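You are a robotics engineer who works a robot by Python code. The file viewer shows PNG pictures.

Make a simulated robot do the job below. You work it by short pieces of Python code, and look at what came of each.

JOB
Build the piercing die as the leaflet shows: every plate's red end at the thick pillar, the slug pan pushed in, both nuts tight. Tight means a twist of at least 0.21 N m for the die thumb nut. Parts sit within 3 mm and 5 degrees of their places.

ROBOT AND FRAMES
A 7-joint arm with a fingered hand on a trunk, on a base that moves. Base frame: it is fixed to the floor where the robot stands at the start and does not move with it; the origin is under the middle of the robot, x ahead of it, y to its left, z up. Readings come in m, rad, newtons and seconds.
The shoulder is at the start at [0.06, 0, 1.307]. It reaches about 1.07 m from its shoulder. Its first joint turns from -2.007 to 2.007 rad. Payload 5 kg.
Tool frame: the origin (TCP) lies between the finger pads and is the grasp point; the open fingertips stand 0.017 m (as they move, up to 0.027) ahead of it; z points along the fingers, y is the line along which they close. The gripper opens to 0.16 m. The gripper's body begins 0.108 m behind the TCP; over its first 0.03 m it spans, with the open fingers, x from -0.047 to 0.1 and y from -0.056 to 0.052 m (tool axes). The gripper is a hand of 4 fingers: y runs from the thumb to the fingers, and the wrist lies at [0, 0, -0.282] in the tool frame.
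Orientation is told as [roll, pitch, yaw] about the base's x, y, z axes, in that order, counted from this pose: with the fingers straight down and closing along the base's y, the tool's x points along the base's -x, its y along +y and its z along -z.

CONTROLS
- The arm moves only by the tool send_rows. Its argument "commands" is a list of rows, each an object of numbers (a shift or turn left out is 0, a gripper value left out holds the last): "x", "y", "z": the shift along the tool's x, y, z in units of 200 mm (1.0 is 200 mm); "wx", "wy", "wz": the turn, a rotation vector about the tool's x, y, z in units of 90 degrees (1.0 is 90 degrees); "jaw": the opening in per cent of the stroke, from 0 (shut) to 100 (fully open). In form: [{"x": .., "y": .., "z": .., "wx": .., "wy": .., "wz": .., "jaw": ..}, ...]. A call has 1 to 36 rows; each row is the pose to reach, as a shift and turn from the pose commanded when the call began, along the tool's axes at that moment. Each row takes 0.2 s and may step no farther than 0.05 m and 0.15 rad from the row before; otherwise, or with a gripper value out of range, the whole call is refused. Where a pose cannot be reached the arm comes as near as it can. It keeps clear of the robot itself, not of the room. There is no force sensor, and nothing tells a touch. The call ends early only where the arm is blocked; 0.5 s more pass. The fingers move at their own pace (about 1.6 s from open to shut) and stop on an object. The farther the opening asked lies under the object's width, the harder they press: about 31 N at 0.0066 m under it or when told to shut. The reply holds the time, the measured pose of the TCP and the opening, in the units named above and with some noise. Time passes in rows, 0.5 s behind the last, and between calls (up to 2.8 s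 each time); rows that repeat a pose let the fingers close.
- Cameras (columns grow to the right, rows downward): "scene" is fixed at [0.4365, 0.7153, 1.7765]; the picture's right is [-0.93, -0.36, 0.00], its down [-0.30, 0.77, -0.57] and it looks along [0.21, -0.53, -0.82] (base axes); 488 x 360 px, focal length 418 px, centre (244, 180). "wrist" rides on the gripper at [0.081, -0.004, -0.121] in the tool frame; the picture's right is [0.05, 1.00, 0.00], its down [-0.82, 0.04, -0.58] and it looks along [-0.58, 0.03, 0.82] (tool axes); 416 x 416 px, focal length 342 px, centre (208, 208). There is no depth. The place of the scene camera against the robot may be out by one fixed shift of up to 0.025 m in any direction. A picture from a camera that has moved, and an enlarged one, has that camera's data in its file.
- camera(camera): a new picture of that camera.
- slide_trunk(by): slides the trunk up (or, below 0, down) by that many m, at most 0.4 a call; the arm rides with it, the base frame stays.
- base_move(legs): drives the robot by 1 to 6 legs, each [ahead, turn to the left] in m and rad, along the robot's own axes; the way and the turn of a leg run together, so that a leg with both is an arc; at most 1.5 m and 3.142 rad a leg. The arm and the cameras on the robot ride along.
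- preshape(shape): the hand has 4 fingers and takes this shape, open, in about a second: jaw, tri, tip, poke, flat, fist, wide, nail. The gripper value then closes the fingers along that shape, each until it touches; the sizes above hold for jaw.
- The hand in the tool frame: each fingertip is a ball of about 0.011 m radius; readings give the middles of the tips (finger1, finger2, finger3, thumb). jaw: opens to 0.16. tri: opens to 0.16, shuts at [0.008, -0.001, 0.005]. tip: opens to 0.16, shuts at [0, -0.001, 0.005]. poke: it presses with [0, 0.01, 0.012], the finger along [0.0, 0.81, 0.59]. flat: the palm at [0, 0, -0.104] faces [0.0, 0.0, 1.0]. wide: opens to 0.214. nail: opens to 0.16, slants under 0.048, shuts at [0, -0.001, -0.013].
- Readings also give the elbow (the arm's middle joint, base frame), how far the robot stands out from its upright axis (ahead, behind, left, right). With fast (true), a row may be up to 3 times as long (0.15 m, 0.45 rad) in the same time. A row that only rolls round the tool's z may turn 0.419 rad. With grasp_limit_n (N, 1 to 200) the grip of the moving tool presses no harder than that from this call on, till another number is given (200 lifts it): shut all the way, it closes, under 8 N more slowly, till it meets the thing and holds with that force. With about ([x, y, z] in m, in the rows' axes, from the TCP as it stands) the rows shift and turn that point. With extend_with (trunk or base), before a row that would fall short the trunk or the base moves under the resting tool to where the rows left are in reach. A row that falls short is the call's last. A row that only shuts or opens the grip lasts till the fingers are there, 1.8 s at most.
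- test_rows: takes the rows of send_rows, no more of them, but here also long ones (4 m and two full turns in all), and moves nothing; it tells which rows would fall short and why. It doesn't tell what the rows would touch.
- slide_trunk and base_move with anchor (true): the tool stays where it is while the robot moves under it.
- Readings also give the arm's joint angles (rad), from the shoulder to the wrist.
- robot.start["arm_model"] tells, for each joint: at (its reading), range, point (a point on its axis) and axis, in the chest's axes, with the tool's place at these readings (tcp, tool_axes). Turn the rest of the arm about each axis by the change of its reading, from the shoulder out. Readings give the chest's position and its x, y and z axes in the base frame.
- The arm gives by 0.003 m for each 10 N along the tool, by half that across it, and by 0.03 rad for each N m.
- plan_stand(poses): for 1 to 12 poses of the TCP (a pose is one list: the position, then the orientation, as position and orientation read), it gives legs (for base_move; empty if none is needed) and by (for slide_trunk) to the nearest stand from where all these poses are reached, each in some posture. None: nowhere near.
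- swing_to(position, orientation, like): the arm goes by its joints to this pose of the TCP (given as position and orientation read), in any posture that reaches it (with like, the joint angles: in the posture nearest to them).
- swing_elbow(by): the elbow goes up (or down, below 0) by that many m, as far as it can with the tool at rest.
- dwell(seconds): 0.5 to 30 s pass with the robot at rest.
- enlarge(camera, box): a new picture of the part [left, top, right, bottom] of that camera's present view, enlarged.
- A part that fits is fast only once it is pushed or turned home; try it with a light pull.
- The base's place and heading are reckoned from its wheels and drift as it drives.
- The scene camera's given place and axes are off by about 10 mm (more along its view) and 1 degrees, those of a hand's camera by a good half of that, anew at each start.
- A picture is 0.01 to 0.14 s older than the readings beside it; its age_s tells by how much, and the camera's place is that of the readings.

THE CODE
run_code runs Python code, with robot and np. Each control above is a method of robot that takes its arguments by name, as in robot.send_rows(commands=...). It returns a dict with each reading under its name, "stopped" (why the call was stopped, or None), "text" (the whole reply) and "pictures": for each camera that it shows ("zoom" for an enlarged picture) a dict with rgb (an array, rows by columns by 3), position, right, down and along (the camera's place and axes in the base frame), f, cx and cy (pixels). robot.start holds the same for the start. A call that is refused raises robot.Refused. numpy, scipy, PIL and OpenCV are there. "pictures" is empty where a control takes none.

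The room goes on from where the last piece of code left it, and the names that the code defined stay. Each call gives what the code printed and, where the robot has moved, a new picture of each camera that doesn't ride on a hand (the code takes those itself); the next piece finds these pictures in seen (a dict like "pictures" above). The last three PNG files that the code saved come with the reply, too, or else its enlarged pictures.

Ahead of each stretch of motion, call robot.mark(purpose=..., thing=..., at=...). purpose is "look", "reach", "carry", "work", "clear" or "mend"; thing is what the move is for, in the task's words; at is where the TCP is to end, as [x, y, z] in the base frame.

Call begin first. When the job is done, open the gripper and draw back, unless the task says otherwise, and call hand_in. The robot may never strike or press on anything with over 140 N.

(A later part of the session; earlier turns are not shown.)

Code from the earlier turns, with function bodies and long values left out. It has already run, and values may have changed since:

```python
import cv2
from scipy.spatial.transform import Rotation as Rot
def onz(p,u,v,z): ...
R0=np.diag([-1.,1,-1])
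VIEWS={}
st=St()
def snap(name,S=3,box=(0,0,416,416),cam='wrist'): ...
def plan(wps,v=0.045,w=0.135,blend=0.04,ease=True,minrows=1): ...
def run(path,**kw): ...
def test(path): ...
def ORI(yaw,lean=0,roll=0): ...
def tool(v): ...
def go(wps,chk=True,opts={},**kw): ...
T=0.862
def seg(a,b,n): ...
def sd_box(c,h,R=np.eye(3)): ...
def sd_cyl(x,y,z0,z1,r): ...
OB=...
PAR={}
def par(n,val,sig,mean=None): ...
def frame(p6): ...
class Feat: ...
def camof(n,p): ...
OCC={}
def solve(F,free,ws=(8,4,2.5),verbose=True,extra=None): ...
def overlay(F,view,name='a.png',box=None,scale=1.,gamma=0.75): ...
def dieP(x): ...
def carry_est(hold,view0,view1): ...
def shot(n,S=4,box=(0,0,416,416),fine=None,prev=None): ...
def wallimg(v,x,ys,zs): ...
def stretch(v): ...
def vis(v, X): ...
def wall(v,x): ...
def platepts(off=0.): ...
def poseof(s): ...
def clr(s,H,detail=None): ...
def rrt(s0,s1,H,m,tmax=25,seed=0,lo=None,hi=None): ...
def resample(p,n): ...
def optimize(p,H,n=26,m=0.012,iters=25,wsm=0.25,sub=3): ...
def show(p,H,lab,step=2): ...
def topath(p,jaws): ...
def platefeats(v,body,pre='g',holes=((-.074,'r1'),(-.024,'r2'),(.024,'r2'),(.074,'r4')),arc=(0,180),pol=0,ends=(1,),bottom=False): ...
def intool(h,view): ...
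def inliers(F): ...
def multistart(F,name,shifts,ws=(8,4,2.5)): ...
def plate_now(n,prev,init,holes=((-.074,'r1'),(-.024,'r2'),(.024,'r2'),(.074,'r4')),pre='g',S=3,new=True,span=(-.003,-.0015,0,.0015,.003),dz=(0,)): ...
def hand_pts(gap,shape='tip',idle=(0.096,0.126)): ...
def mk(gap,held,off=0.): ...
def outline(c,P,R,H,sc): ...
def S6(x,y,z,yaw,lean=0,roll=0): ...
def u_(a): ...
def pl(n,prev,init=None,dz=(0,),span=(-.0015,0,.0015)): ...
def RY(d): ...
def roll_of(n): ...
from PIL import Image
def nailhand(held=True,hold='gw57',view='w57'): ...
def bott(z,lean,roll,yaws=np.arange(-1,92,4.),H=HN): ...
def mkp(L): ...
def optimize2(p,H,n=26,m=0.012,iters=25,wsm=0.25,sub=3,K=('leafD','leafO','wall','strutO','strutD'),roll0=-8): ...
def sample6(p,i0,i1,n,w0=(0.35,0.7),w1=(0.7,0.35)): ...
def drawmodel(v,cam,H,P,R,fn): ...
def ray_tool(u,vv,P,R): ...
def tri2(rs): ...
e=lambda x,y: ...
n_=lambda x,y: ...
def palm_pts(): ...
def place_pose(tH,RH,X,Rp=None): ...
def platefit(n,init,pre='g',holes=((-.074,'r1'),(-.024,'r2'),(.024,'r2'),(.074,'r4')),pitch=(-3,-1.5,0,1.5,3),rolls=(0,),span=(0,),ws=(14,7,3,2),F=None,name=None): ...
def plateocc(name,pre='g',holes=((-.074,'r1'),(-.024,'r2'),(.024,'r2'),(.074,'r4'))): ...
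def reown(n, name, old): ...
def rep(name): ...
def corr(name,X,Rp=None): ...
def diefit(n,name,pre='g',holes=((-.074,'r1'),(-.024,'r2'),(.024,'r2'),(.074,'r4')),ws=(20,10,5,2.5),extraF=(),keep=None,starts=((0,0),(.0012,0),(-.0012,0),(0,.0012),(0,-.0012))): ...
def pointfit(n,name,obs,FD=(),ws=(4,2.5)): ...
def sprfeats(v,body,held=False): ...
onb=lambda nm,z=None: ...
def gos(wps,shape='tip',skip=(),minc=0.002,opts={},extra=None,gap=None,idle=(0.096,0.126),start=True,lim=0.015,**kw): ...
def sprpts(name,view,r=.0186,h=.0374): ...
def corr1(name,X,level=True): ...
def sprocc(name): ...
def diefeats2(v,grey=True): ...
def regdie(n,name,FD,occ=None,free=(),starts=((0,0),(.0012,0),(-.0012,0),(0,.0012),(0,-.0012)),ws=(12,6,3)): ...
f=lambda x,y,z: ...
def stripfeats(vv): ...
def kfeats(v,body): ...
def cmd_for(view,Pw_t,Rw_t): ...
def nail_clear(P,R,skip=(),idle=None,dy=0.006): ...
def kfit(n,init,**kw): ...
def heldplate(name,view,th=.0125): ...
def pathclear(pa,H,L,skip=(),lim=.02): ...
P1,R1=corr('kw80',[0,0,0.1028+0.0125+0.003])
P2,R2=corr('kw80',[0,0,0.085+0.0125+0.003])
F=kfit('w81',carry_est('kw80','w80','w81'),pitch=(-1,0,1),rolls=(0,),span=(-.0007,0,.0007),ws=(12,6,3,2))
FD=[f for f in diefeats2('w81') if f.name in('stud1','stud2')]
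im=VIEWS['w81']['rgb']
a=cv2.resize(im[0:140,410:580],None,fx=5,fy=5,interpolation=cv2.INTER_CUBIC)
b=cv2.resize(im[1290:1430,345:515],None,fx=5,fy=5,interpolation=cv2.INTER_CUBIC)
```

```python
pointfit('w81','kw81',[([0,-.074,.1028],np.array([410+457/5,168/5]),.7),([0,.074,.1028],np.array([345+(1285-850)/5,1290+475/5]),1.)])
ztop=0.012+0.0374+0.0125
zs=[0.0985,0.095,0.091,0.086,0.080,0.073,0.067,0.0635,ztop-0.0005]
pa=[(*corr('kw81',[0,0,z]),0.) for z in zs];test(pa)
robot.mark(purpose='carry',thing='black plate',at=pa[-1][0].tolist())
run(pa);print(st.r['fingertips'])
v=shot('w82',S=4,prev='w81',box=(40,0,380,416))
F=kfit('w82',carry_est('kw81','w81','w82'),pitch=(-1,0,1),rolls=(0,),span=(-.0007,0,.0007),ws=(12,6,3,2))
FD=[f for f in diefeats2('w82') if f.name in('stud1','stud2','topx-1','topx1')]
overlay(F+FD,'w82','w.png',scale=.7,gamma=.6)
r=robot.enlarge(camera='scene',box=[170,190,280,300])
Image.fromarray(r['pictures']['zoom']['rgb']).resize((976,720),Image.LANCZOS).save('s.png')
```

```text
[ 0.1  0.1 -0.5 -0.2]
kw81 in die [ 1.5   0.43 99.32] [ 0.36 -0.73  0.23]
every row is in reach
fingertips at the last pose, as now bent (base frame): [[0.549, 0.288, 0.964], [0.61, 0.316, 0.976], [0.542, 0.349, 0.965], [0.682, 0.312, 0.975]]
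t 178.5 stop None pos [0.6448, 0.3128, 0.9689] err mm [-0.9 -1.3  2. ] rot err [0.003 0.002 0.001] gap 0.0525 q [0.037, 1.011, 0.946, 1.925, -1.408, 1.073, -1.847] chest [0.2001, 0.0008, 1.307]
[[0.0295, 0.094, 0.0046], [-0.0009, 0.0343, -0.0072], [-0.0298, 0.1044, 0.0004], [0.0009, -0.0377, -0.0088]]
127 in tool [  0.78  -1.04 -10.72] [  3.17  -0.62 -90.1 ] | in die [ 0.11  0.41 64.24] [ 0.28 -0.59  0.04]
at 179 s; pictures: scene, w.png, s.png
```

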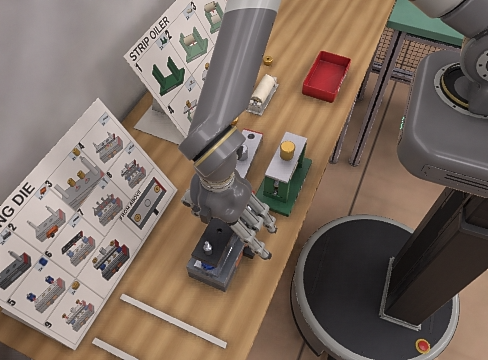

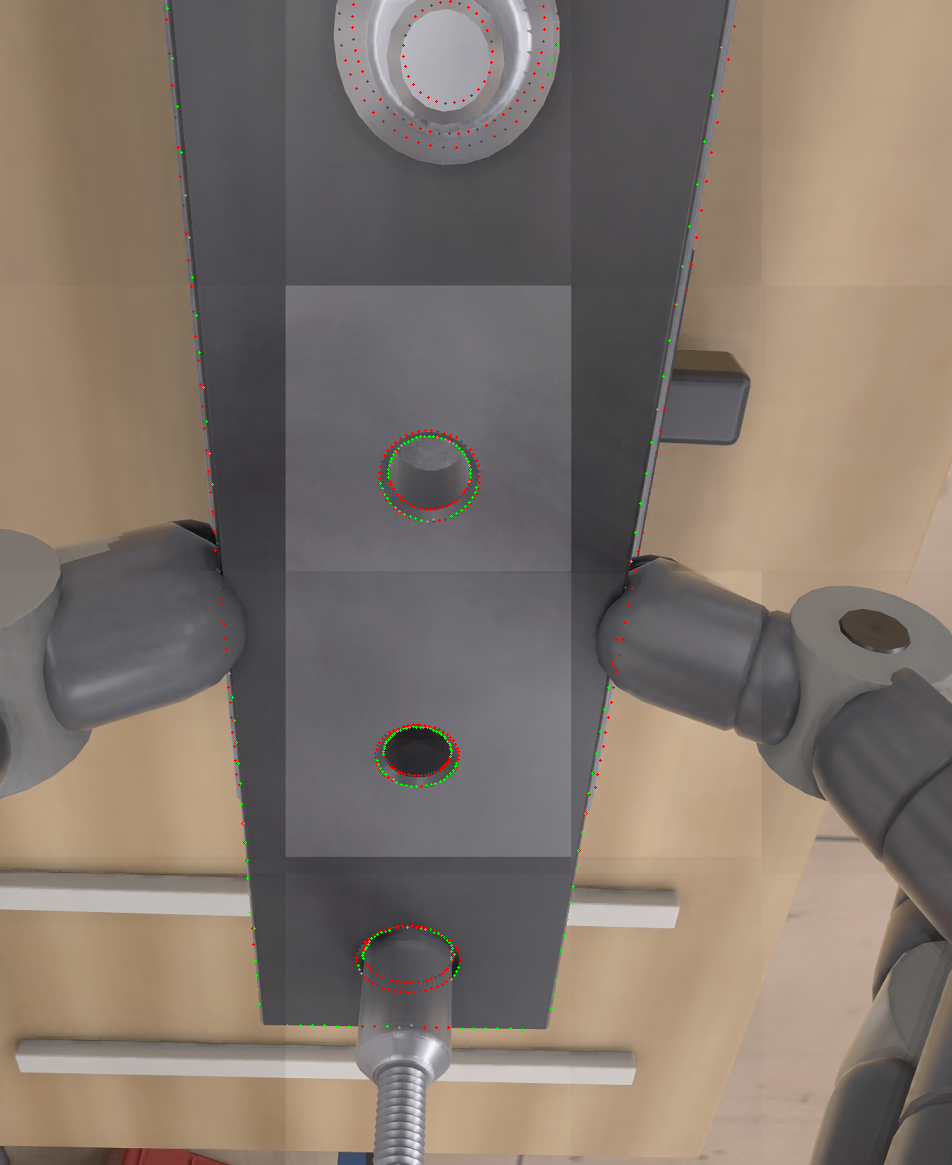

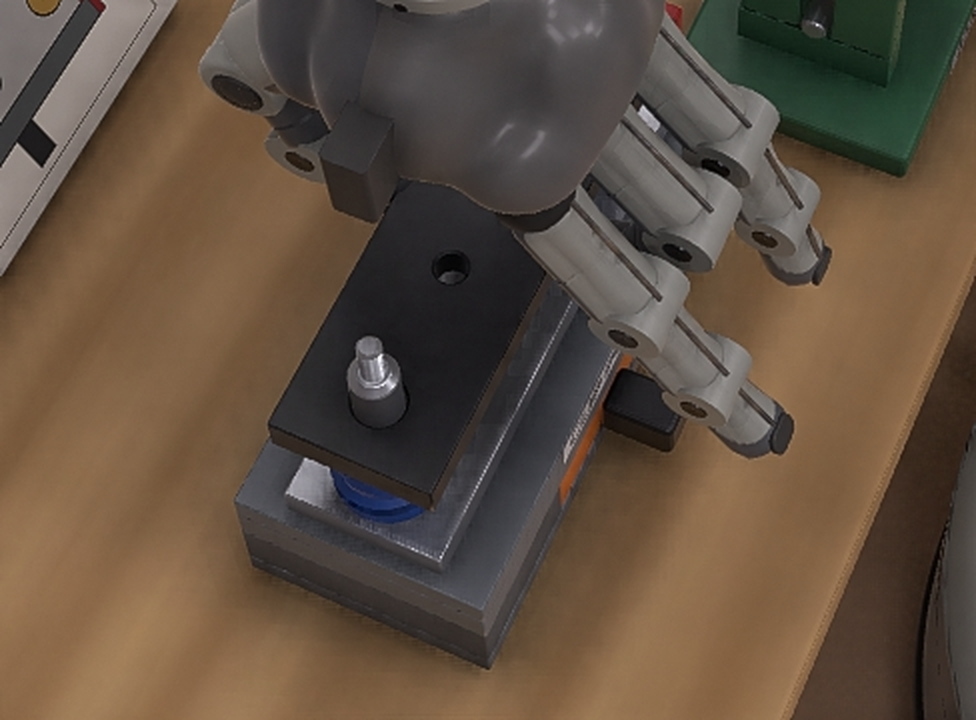

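```python
P0=st.P.copy()
pa=[(P0+[0,0,-0.0015],st.R,0.),(P0+[0,0,-0.0022],st.R,0.)]
run(pa)
v=shot('w83',S=4,prev='w82',box=(40,0,380,416))
F=kfit('w83',carry_est('kw82','w82','w83'),pitch=(-.5,.5),rolls=(0,),span=(-.0007,0,.0007),ws=(12,6,3,2))
s=snap('s83',S=6,box=(190,115,236,168),cam='scene')
Image.fromarray((255*(cv2.resize(s['rgb'],None,fx=3,fy=3,interpolation=cv2.INTER_CUBIC)/255.)**.7).astype(np.uint8)).save('a.png')
s2=snap('s83b',S=6,box=(70,185,150,285),cam='scene')
Image.fromarray(cv2.resize(s2['rgb'],None,fx=2,fy=2,interpolation=cv2.INTER_CUBIC)).save('b.png')
```

```text
t 179.1 stop None pos [0.6442, 0.3132, 0.9687] err mm [-1.5 -0.9  4. ] rot err [0.003 0.004 0.003] gap 0.0526 q [0.037, 1.012, 0.944, 1.923, -1.407, 1.073, -1.848] chest [0.2, 0.0007, 1.3072]
120 in tool [  1.01  -1.03 -11.38] [  3.2   -0.32 -90.07] | in die [ 0.1   1.48 63.45] [ 0.34 -0.11 -0.04]
at 179 s; pictures: scene, a.png, b.png
```

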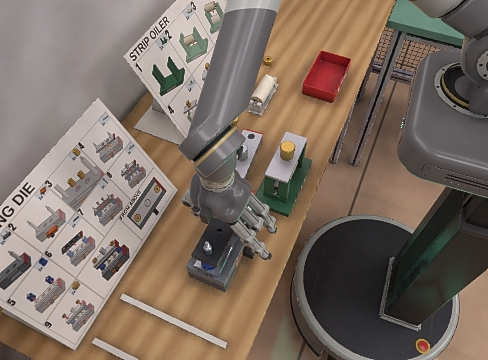

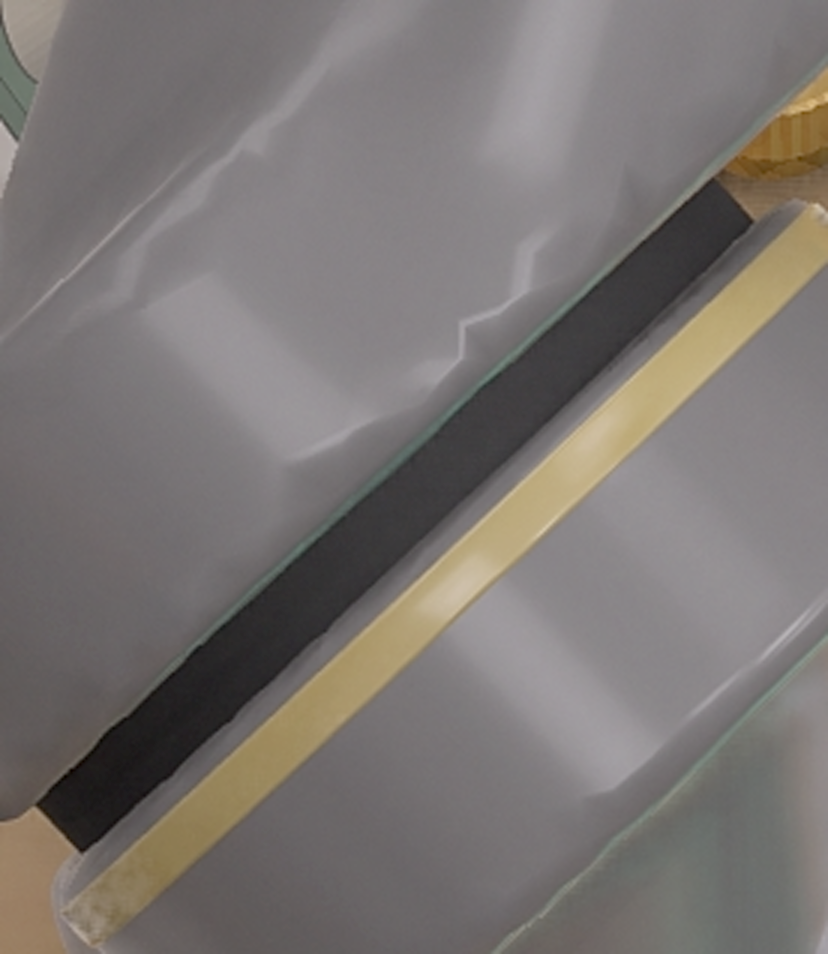

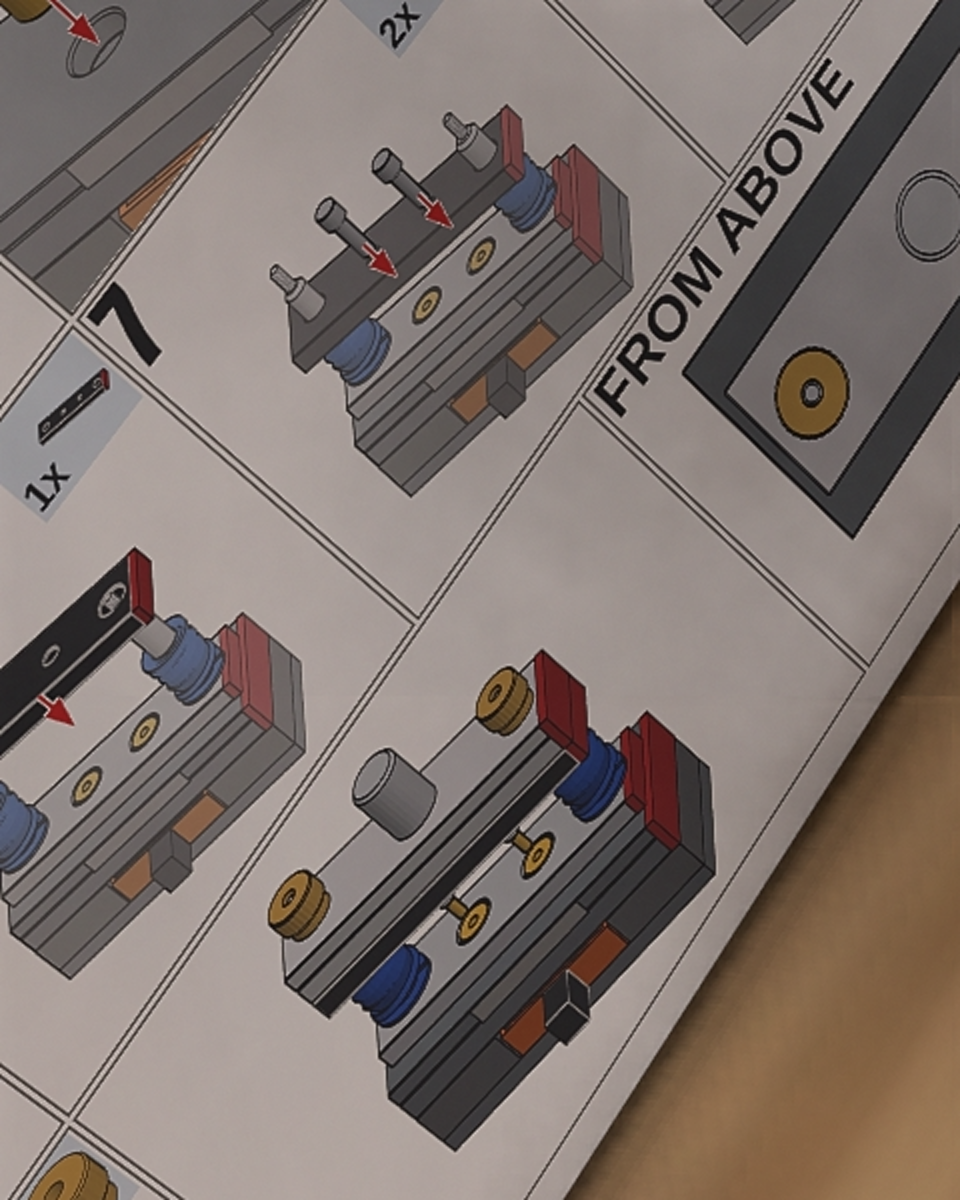

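```python
RDie=frame(PAR['die'])[1];OB['black']=sd_box(dieP([0,0,.056]),[.028,.0945,.0065],RDie)
def nailpts(gap):
    """nail-shape hand at small gaps (rough), idle fingers in both places"""
    out=[];lab=[];d=(0.0515-gap)/2
    def chain(x,js,r,name,hw):
        for a,b in zip(js[:-1],js[1:]):
            for p in seg(a,b,5): out.append([x,p[0],p[1],r]);lab.append(name)
        for j in js[1:3]:
            for s in(-hw,hw): out.append([x+s,j[0],j[1],r*0.9]);lab.append(name+'k')
    chain(0,[(.035,-.109),(.0752-.55*d,-.0645+.35*d),(.053-d,-.030),(.0333-d,-.011)],.0115,'f2',.005)
    chain(0,[(-.0415,-.105),(-.078+.55*d,-.0615+.35*d),(-.057+d,-.029),(-.035+d,-.012)],.0135,'th',.005)
    H,l=hand_pts(0.05,'tip',(0.10,0.126));kp=[x[:2] not in('f2','th') for x in l]
    return np.r_[np.array(out),H[kp]],lab+[x for x,k in zip(l,kp) if k]
P0=st.P.copy();R0_=st.R.copy();st_bak=(st.P.copy(),st.R.copy(),st.jaw)
Rp=ORI(25,0,0);Pv=np.array([0.7925,0.080,0.965])
rel=[(P0+[0,0,0.002],R0_,20.),(P0+[0,0,0.002],R0_,39.)];st.jaw=39.;st.P=rel[0][0]
pa=plan([(P0+[0,0,0.03],R0_,41),(P0+[0.012,-0.004,0.082],ORI(84,1,0),36),(np.array([0.735,0.20,1.06]),ORI(55,0,0),24),(Pv+[-0.004,0.012,0.05],ORI(28,0,0),17),(Pv,Rp,17)],v=0.036,blend=0.04)
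st.P,st.R,st.jaw=st_bak;pa=rel+pa
H,L=nailpts(.062);b=pathclear(pa,H,L,skip=('black',));print(b,len(pa));test(pa)
assert min(x[0] for x in b.values())>0.006
robot.mark(purpose='clear',thing='black plate',at=(P0+[0.012,-0.004,0.082]).tolist())
run(pa);print(st.r['fingertips'])
v=shot('w84',S=4,prev=None)
Image.fromarray(v['rgb']).resize((1040,1040),Image.LANCZOS).save('w.png')
r=robot.enlarge(camera='scene',box=[170,185,280,295])
Image.fromarray(r['pictures']['zoom']['rgb']).resize((976,720),Image.LANCZOS).save('s.png')
```

```text
{'stud1': (0.019, 'f1', 9.3)} 15
every row is in reach
fingertips at the last pose, as now bent (base frame): [[0.725, 0.152, 0.961], [0.777, 0.111, 0.975], [0.775, 0.187, 0.966], [0.808, 0.045, 0.974]]
t 183.9 stop None pos [0.7929, 0.0785, 0.9665] err mm [ 0.4 -1.5  1.5] rot err [-0.001  0.003  0.002] gap 0.0263 q [0.487, 0.986, 0.84, 1.817, -1.257, 0.972, -1.395] chest [0.2005, -0.0014, 1.3066]
[[0.0301, 0.1222, -0.0132], [0.0007, 0.0247, -0.0113], [-0.0294, 0.1239, -0.0147], [0.0002, -0.0253, -0.0137]]
at 184 s; pictures: scene, w.png, s.png
```

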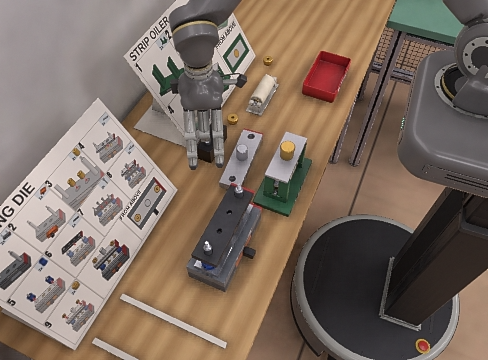

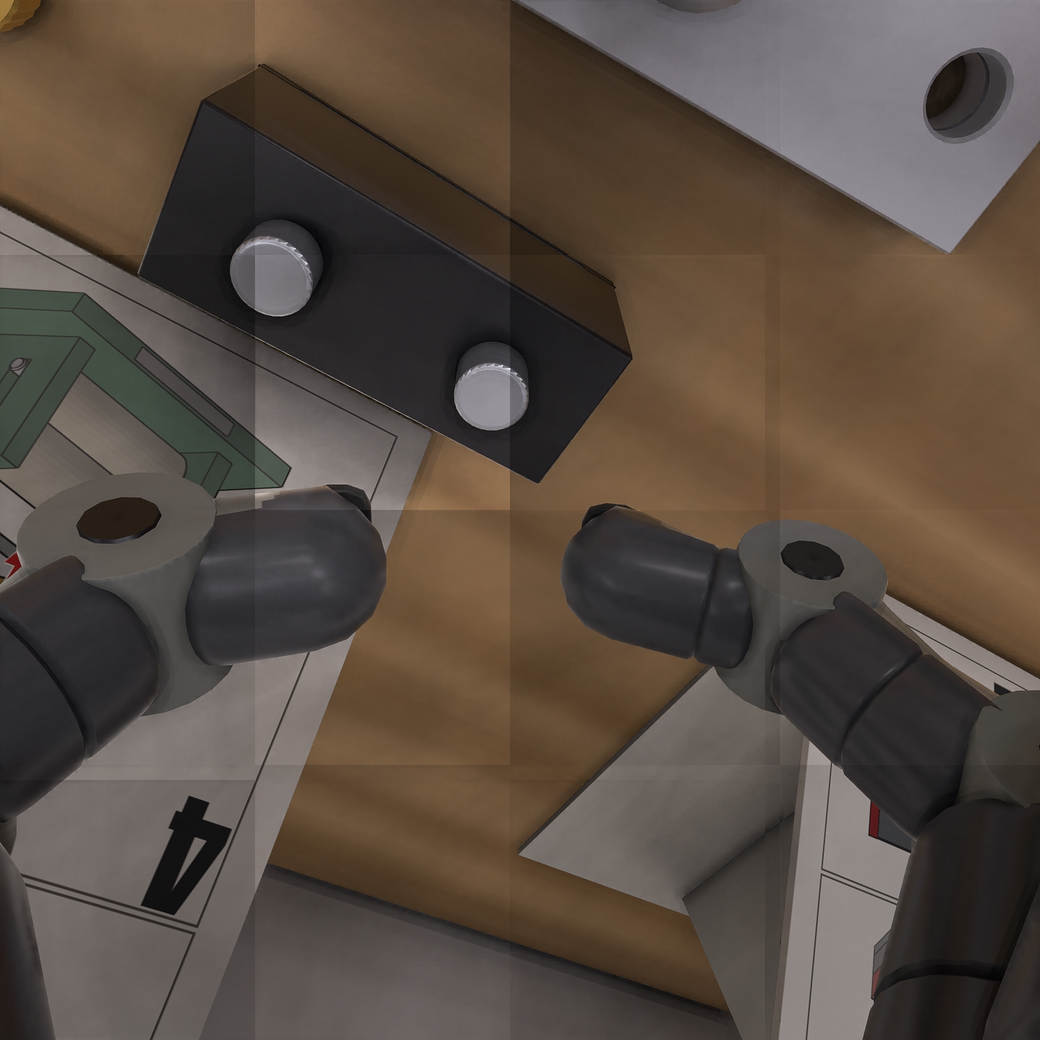

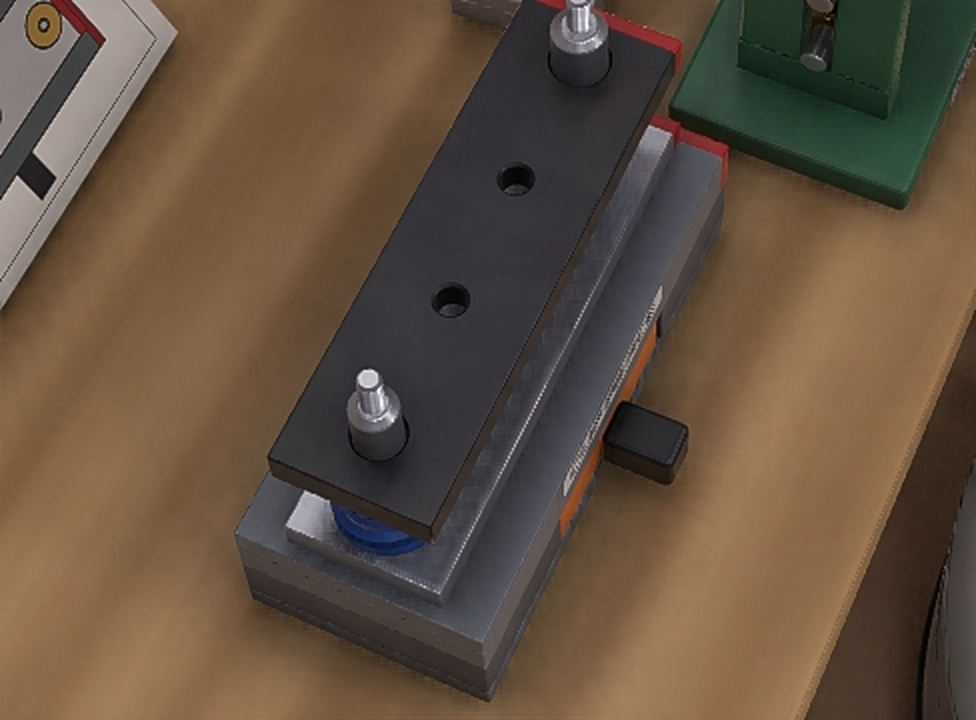

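```python
f=snap('w84b',S=6,box=(80,75,225,185));f['shot']='w84';OCC['w84']={}
c=camof('w84',PAR);k=1.6
print('block top corners',[onz(c,x*k,y*k,0.911).round(4) for x,y in((203,101),(632,357),(539,483),(138,274))],'foot',onz(c,260*k,65*k,T).round(4),onz(c,613*k,284*k,T).round(4))
print('heads',onz(c,272*k,276*k,0.921).round(4),onz(c,491*k,397*k,0.921).round(4))
par('blk',[0.790,0.055,T,0,0,-0.053],[.005,.005,1e-5,1e-5,1e-5,.05]);par('blkW',.017,.003);par('blkL',.045,.005);par('blkH',.049,.004)
A_=np.array([onz(c,x*k,y*k,0.911) for x,y in((203,101),(632,357),(539,483),(138,274))]);PAR['blk'][:2]=A_.mean(0)[:2];PAR['blkW'][0]=np.linalg.norm(A_[1]-A_[2])/2;PAR['blkL'][0]=np.linalg.norm(A_[1]-A_[0])/2
def blkfeats(v):
    g=lambda a,b:(lambda p:([a[0]*p['blkW'][0],a[1]*p['blkL'][0],a[2]*p['blkH'][0]],[b[0]*p['blkW'][0],b[1]*p['blkL'][0],b[2]*p['blkH'][0]]))
    return [Feat(v,'blk','l',g(a,b),name='blk') for a,b in[((-1,-.95,1),(-1,.95,1)),((1,-.95,1),(1,.95,1)),((-.9,1,1),(.9,1,1)),((-.9,-1,1),(.9,-1,1)),((-1,-.95,0),(-1,.95,0)),((-1,1,.05),(-1,1,.95)),((-1,-1,.05),(-1,-1,.95))]]
FB=blkfeats('w84');solve(FB,['blk','blkW','blkL','blkH'],ws=(20,10,5,2.5))
zb=T+PAR['blkH'][0]
par('pR',.007,.001);par('pRt',.0062,.001);par('pH',.009,.003)
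par('p1xy',onz(c,272*k,276*k,zb+.009)[:2],.004);par('p2xy',onz(c,491*k,397*k,zb+.009)[:2],.004)
def headfeats(v,body,held=False):
    return [Feat(v,body,'c',lambda p:([0,0,p['pH'][0]-.0005],p['pR'][0]),arc=(100,180),name='head far',n=60,occ=False),
            Feat(v,body,'c',lambda p:([0,0,0],p['pR'][0]),arc=(0,70),name='head foot',n=60,occ=False)]
FH=headfeats('w84b',onb('p1xy',zb))+headfeats('w84b',onb('p2xy',zb))
solve(FH,['p1xy','p2xy','pR','pH'],ws=(12,6,3))
overlay(FH,'w84b','a.png',scale=1.6);overlay(FB,'w84','b.png',box=(150,50,1100,850))
```

```text
block top corners [array([0.7688, 0.0037, 0.911 ]), array([0.774 , 0.1012, 0.911 ]), array([0.8125, 0.0994, 0.911 ]), array([0.8071, 0.0014, 0.911 ])] foot [0.7699 0.0027 0.862 ] [0.7749 0.1024 0.862 ]
heads [0.7898 0.0266 0.921 ] [0.7928 0.0763 0.921 ]
blk [792.45  51.72 862.     0.    -0.   -53.67] +- [0.04 0.02 0.01 0.01 0.01 0.65]
blkW [19.88] +- [0.03]
blkL [50.12] +- [0.03]
blkH [45.46] +- [0.11]
[('w84', 'blk', 38, 1.2), ('w84', 'blk', 40, 1.5)]
p1xy [793.17  26.1 ] +- [0.06 0.03]
p2xy [796.03  78.01] +- [0.06 0.05]
pR [7.02] +- [0.06]
pH [7.81] +- [0.24]
[('w84b', 'head foot', 8, 1.0)]
at 184 s; pictures: a.png, b.png
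```

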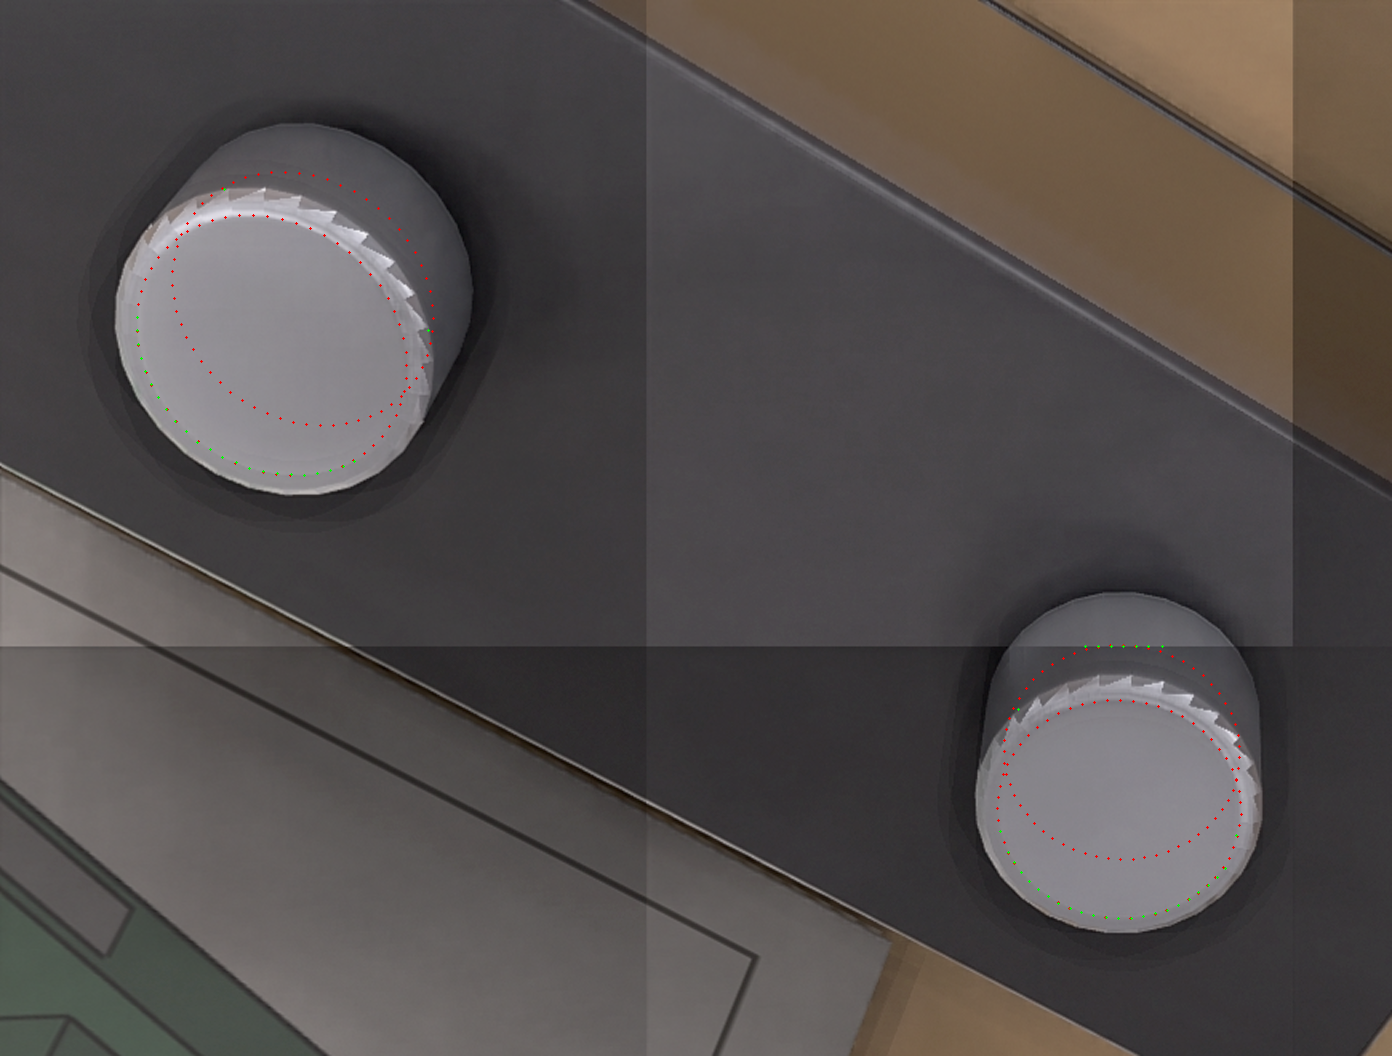

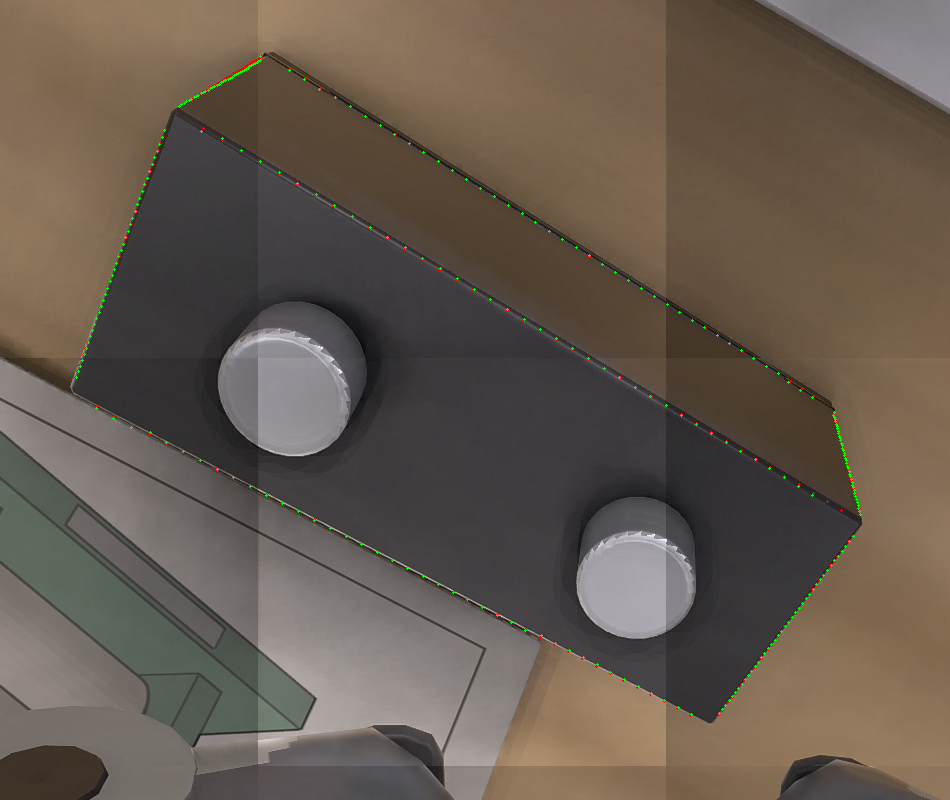

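```python
o,R=frame(PAR['blk'])
par('p1xy',(o+R@[0,-.025,0])[:2],.004);par('p2xy',(o+R@[0,.025,0])[:2],.004);par('pR',.008,.001);par('pH',.012,.003)
def headfeats(v,body,held=False):
    return [Feat(v,body,'c',lambda p:([0,0,p['pH'][0]-.0008],p['pR'][0]),arc=(100,180),name='head far',n=60,occ=False,pol=0),
            Feat(v,body,'c',lambda p:([0,0,0],p['pR'][0]),arc=(0,70),name='head foot',n=60,occ=False)]
FH=headfeats('w84b',onb('p1xy',zb))+headfeats('w84b',onb('p2xy',zb))
solve(FH,['p1xy','p2xy','pR','pH'],ws=(16,8,4,2.5))
overlay(FH,'w84b','a.png',scale=1.3)
Pw,Rw=tool(camof('w84',PAR));print(Pw,st.r['position'],zb)
```

```text
p1xy [791.22  26.49] +- [0.03 0.01]
p2xy [793.98  77.01] +- [0.03 0.02]
pR [8.06] +- [0.02]
pH [12.03] +- [0.11]
[]
[0.7934 0.0768 0.9673] [0.7929, 0.0785, 0.9665] 0.9074585998715472
at 184 s; pictures: a.png
```

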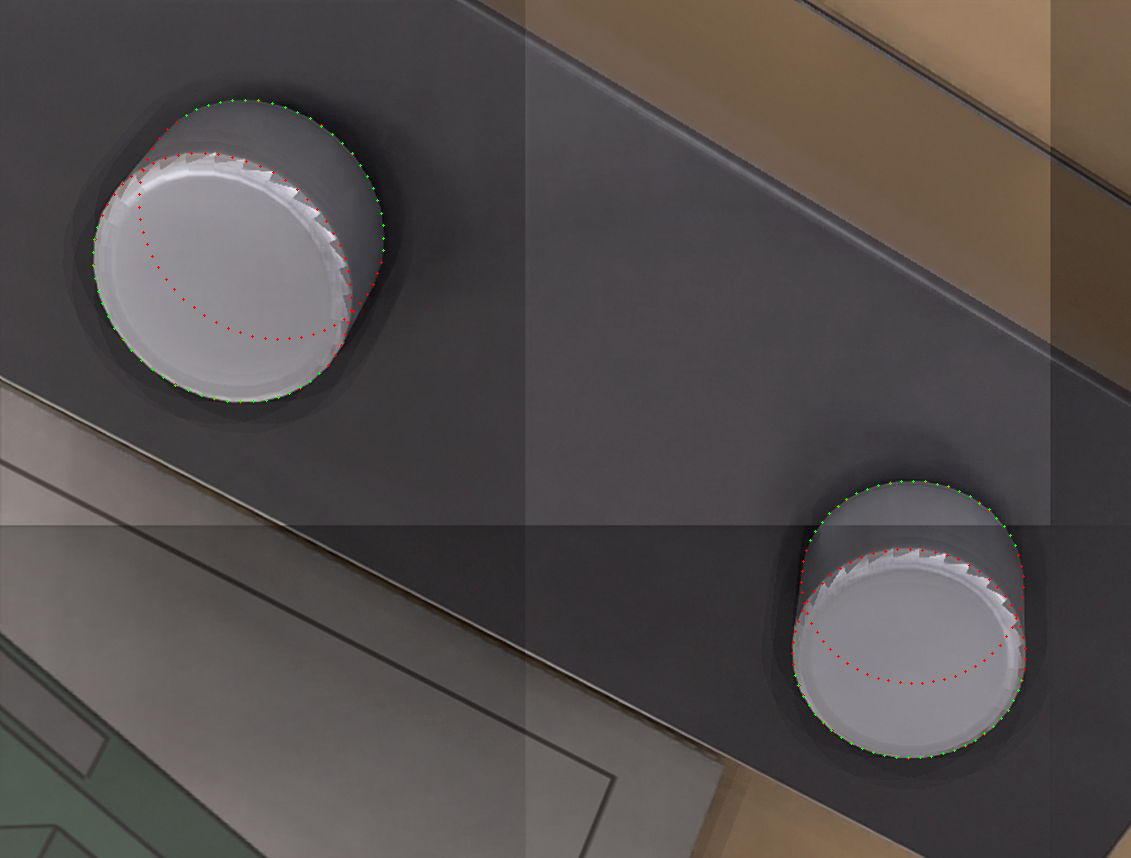

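```python
o,R=frame(PAR['blk']);OB['block']=sd_box(o+[0,0,.0227],[.02,.05,.0227],R)
OB['pu1']=sd_cyl(*PAR['p1xy'],zb,zb+.012,.008);OB['pu2']=sd_cyl(*PAR['p2xy'],zb,zb+.012,.008)
NOFF=np.array([0.0002,-0.0005,0])
Pw_t=np.r_[PAR['p2xy'],zb+0.002]-Rp@NOFF
Pc,_=cmd_for('w84',Pw_t,Rp);print(Pc)
H,L=nailpts(.026);pa=[(np.r_[Pc[:2],Pc[2]+d],Rp,17.) for d in(0.045,0.028,0.014,0.005,0.001,0)]
print(pathclear([(p[0]+[.0025,0,0],p[1],0) for p in pa],H,L,skip=()))
robot.mark(purpose='reach',thing='first punch',at=Pc.tolist())
run(pa);print(st.r['fingertips'])
v=shot('w85',S=5,prev='w84',box=(100,130,290,300));OCC['w85']={}
par('h85',np.r_[PAR['p2xy'],zb,0,0,0],[.004,.004,.002,1e-4,1e-4,1e-4]);FH=headfeats('w85','h85');solve(FH,['h85'],ws=(25,12,6,3))
print('head foot in tool',intool('h85','w85')[0]*1000)
overlay(FH,'w85','w.png')
```

```text
[0.793  0.0808 0.9072]
{'pu2': (-0.0031, 'th', 5.7), 'block': (-0.0017, 'th', 6), 'pu1': (0.0085, 'thk', 6), 'top': (0.0086, 'f1', 6)}
t 185.6 stop None pos [0.7922, 0.0808, 0.9071] err mm [-0.8  0.  -0.1] rot err [-0.001  0.003  0.002] gap 0.0263 q [0.438, 1.093, 0.768, 1.78, -1.33, 0.897, -1.316] chest [0.2006, -0.0, 1.3068]
[[0.0301, 0.1222, -0.0132], [0.0007, 0.0247, -0.0113], [-0.0294, 0.1239, -0.0147], [0.0002, -0.0253, -0.0137]]
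h85 [794.19  78.71 908.18   0.     0.     0.  ] +- [0.08 0.04 0.11 0.1  0.1  0.1 ]
[]
head foot in tool [ 0.6327 -1.2432  0.1247]
at 186 s; pictures: scene, w.png
```

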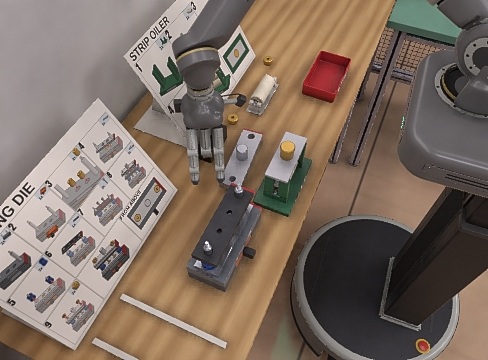

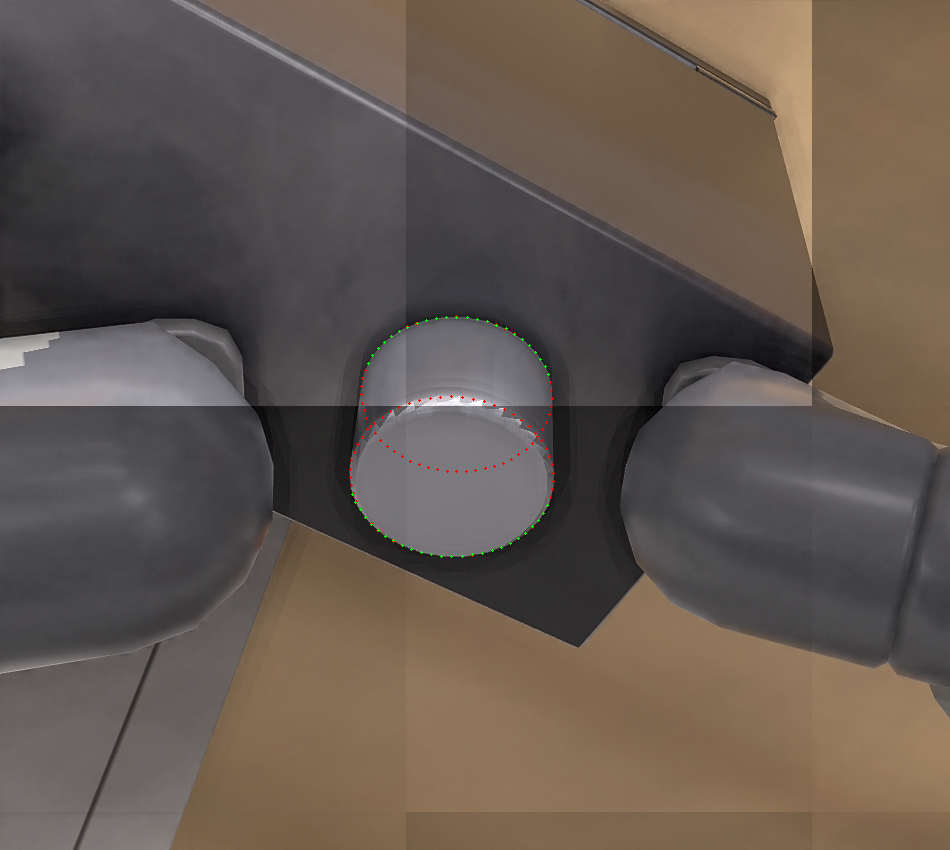

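```python
P0=st.P.copy()+Rp@[0.0004,-0.0003,0]
run([(P0+[0,0,-0.0015],Rp,15.),(P0+[0,0,-0.002],Rp,14.)])
r=run([(st.P,Rp,0.)],grasp_limit_n=8);print(r['fingertips'])
v=shot('w86',S=5,prev='w85',box=(100,130,290,300));OCC['w86']={}
par('h86',PAR['h85'].copy(),[.004,.004,.002,1e-4,1e-4,1e-4]);FH=headfeats('w86','h86');FH[0].arc=(135,180);FH[1].arc=(0,55);solve(FH,['h86'],ws=(25,12,6,3))
print('head foot in tool',intool('h86','w86')[0]*1000)
overlay(FH,'w86','w.png')
```

```text
t 186.5 stop None pos [0.7914, 0.0799, 0.9064] err mm [-1.4 -0.5  1.2] rot err [-0.001  0.003  0.002] gap 0.0217 q [0.438, 1.094, 0.764, 1.782, -1.332, 0.892, -1.312] chest [0.2006, -0.0002, 1.3068]
t 187.2 stop None pos [0.7913, 0.0789, 0.9069] err mm [-1.5 -1.5  1.7] rot err [-0.     0.001  0.002] gap 0.0135 q [0.44, 1.093, 0.766, 1.782, -1.33, 0.892, -1.314] chest [0.2003, -0.0002, 1.3069]
[[0.0301, 0.1246, -0.0148], [-0.0001, 0.0174, -0.0107], [-0.0296, 0.1248, -0.0147], [0.0005, -0.0186, -0.0147]]
h86 [794.18  78.83 907.44   0.     0.     0.  ] +- [0.07 0.04 0.1  0.1  0.1  0.1 ]
[]
head foot in tool [-0.3441 -0.6493 -0.5967]
at 187 s; pictures: scene, w.png
```

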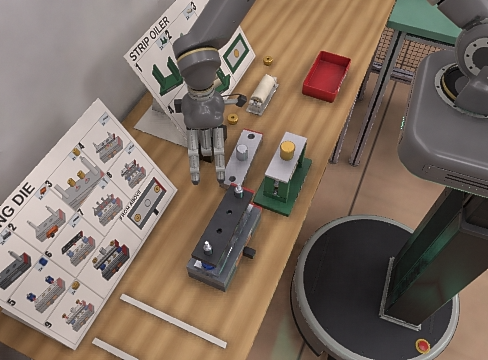

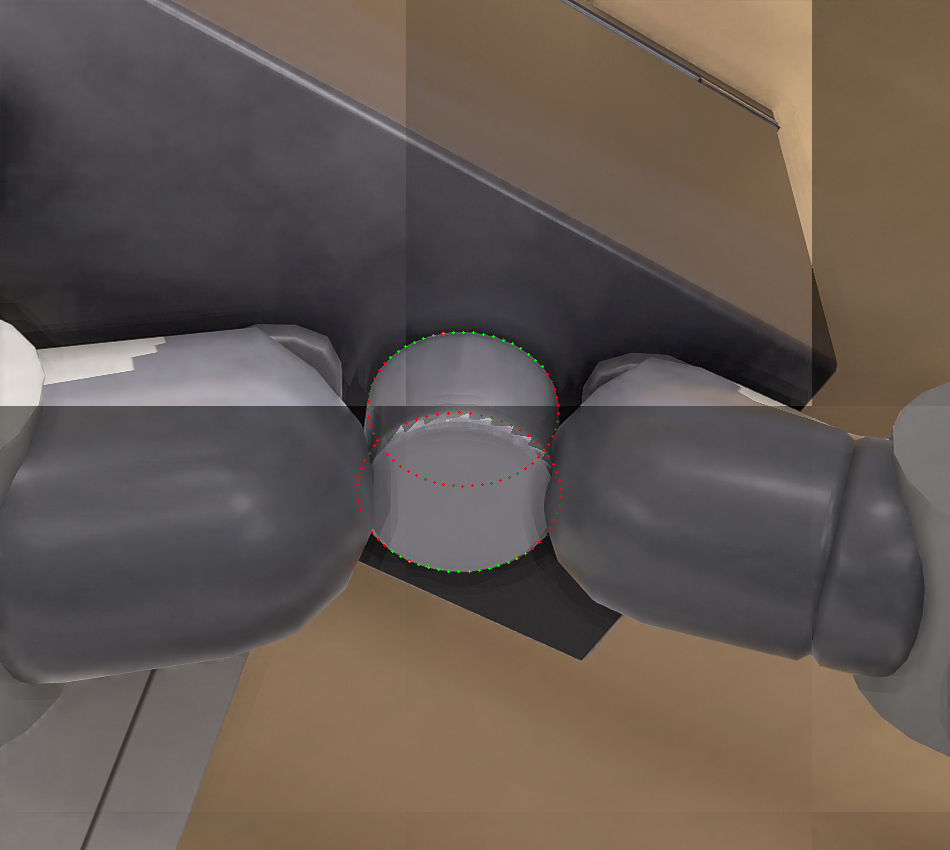

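```python
P0=st.P.copy()
pa=[(P0+[0,0,d],Rp,0.) for d in(0.003,0.009,0.016,0.021,0.023)]
robot.mark(purpose='carry',thing='first punch',at=pa[-1][0].tolist())
r=run(pa);print(r['fingertips'])
v=shot('w87',S=5,prev='w86',box=(100,110,290,280));OCC['w87']={}
par('h87',carry_est('h86','w86','w87'),[.004,.004,.003,.05,.05,1e-4]);FH=headfeats('w87','h87');FH[0].arc=(135,180);FH[1].arc=(0,55);solve(FH,['h87'],ws=(25,12,6,3))
print('head foot in tool',intool('h87','w87')[0]*1000)
overlay(FH,'w87','w.png')
```

```text
t 188.6 stop None pos [0.7934, 0.079, 0.9277] err mm [ 0.6 -1.4 -0.5] rot err [-0.001  0.003  0.002] gap 0.0121 q [0.456, 1.052, 0.789, 1.794, -1.3, 0.92, -1.346] chest [0.2005, -0.0003, 1.3068]
[[0.0299, 0.0975, 0.0028], [0.0007, 0.0163, -0.0115], [-0.0303, 0.1066, 0.0002], [0.0005, -0.0186, -0.0147]]
h87 [794.72  78.31 930.21  11.17   5.92   0.07] +- [ 0.13  0.12  0.11 27.19 20.94  0.1 ]
[]
head foot in tool [-0.4373 -1.168  -1.3124]
at 189 s; pictures: scene, w.png
```

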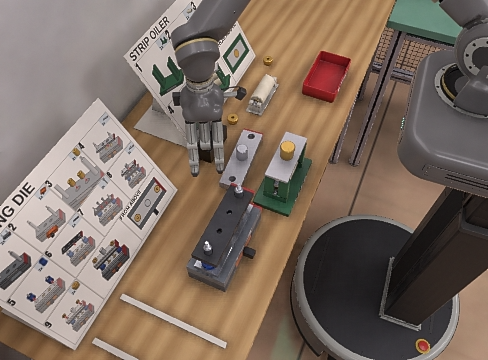

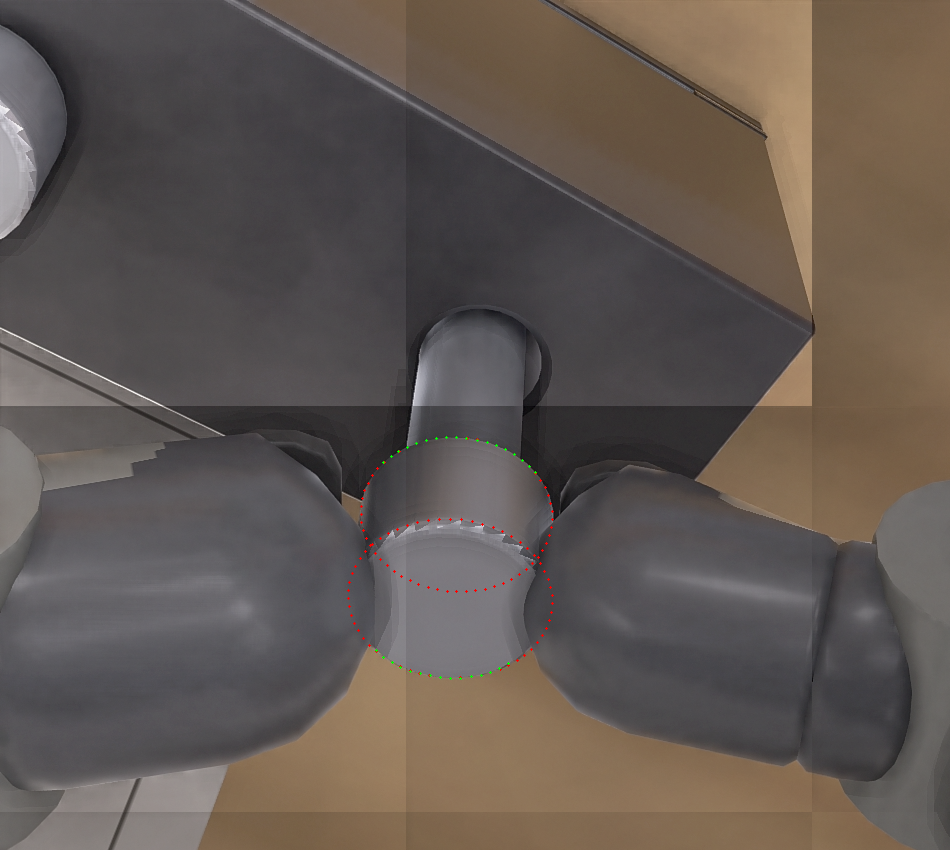

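```python
def punchpts(t=(0,-.001,-.001),Lp=.046): return np.array([[t[0],t[1],t[2]+z,.005] for z in np.linspace(0,Lp-.004,9)])
ZK=0.0625
P0=st.P.copy();Rq=ORI(87,0,0);Pt=dieP([0,.024,ZK+.006+.045])+[0.0028-0.001,0.0008,-0.001]
wps=[(P0+[0,0,0.045],Rp,0),(np.array([0.785,0.115,1.045]),ORI(33,0,0),0),(np.array([0.735,0.27,1.07]),ORI(72,0,0),0),(Pt+[0.012,-0.006,0.022],Rq,0),(Pt,Rq,0)]
pa=plan(wps,v=0.036,blend=0.04)
H,L=nailpts(.013);pp=punchpts();H=np.r_[H,pp];L=L+['held']*len(pp)
b=pathclear(pa,H,L,skip=('pu2','block'));print(b,len(pa));test(pa)
assert min(x[0] for x in b.values())>0.003
robot.mark(purpose='carry',thing='first punch',at=Pt.tolist())
r=run(pa);print(r['fingertips'])
v=shot('w88',S=4,prev='w81',box=(60,0,360,416),fine=(150,110,240,260))
Image.fromarray(v['rgb']).resize((750,1040),Image.LANCZOS).save('w.png')
Image.fromarray((255*(VIEWS['w88b']['rgb']/255.)**.7).astype(np.uint8)).save('a.png')
```

```text
{'black': (0.004, 'held', 14)} 14
every row is in reach
fingertips at the last pose, as now bent (base frame): [[0.548, 0.311, 1.027], [0.631, 0.337, 1.042], [0.542, 0.372, 1.03], [0.666, 0.335, 1.044]]
t 191.9 stop None pos [0.6458, 0.3367, 1.0291] err mm [-1.6 -0.7 -0.4] rot err [-0.001 -0.004  0.002] gap 0.0121 q [0.082, 0.937, 1.054, 1.922, -1.339, 1.119, -1.901] chest [0.2006, -0.0003, 1.3071]
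[[0.0292, 0.0967, 0.0042], [0.0007, 0.0163, -0.0115], [-0.0301, 0.1065, -0.0005], [0.0, -0.0177, -0.0134]]
at 192 s; pictures: scene, w.png, a.png
```

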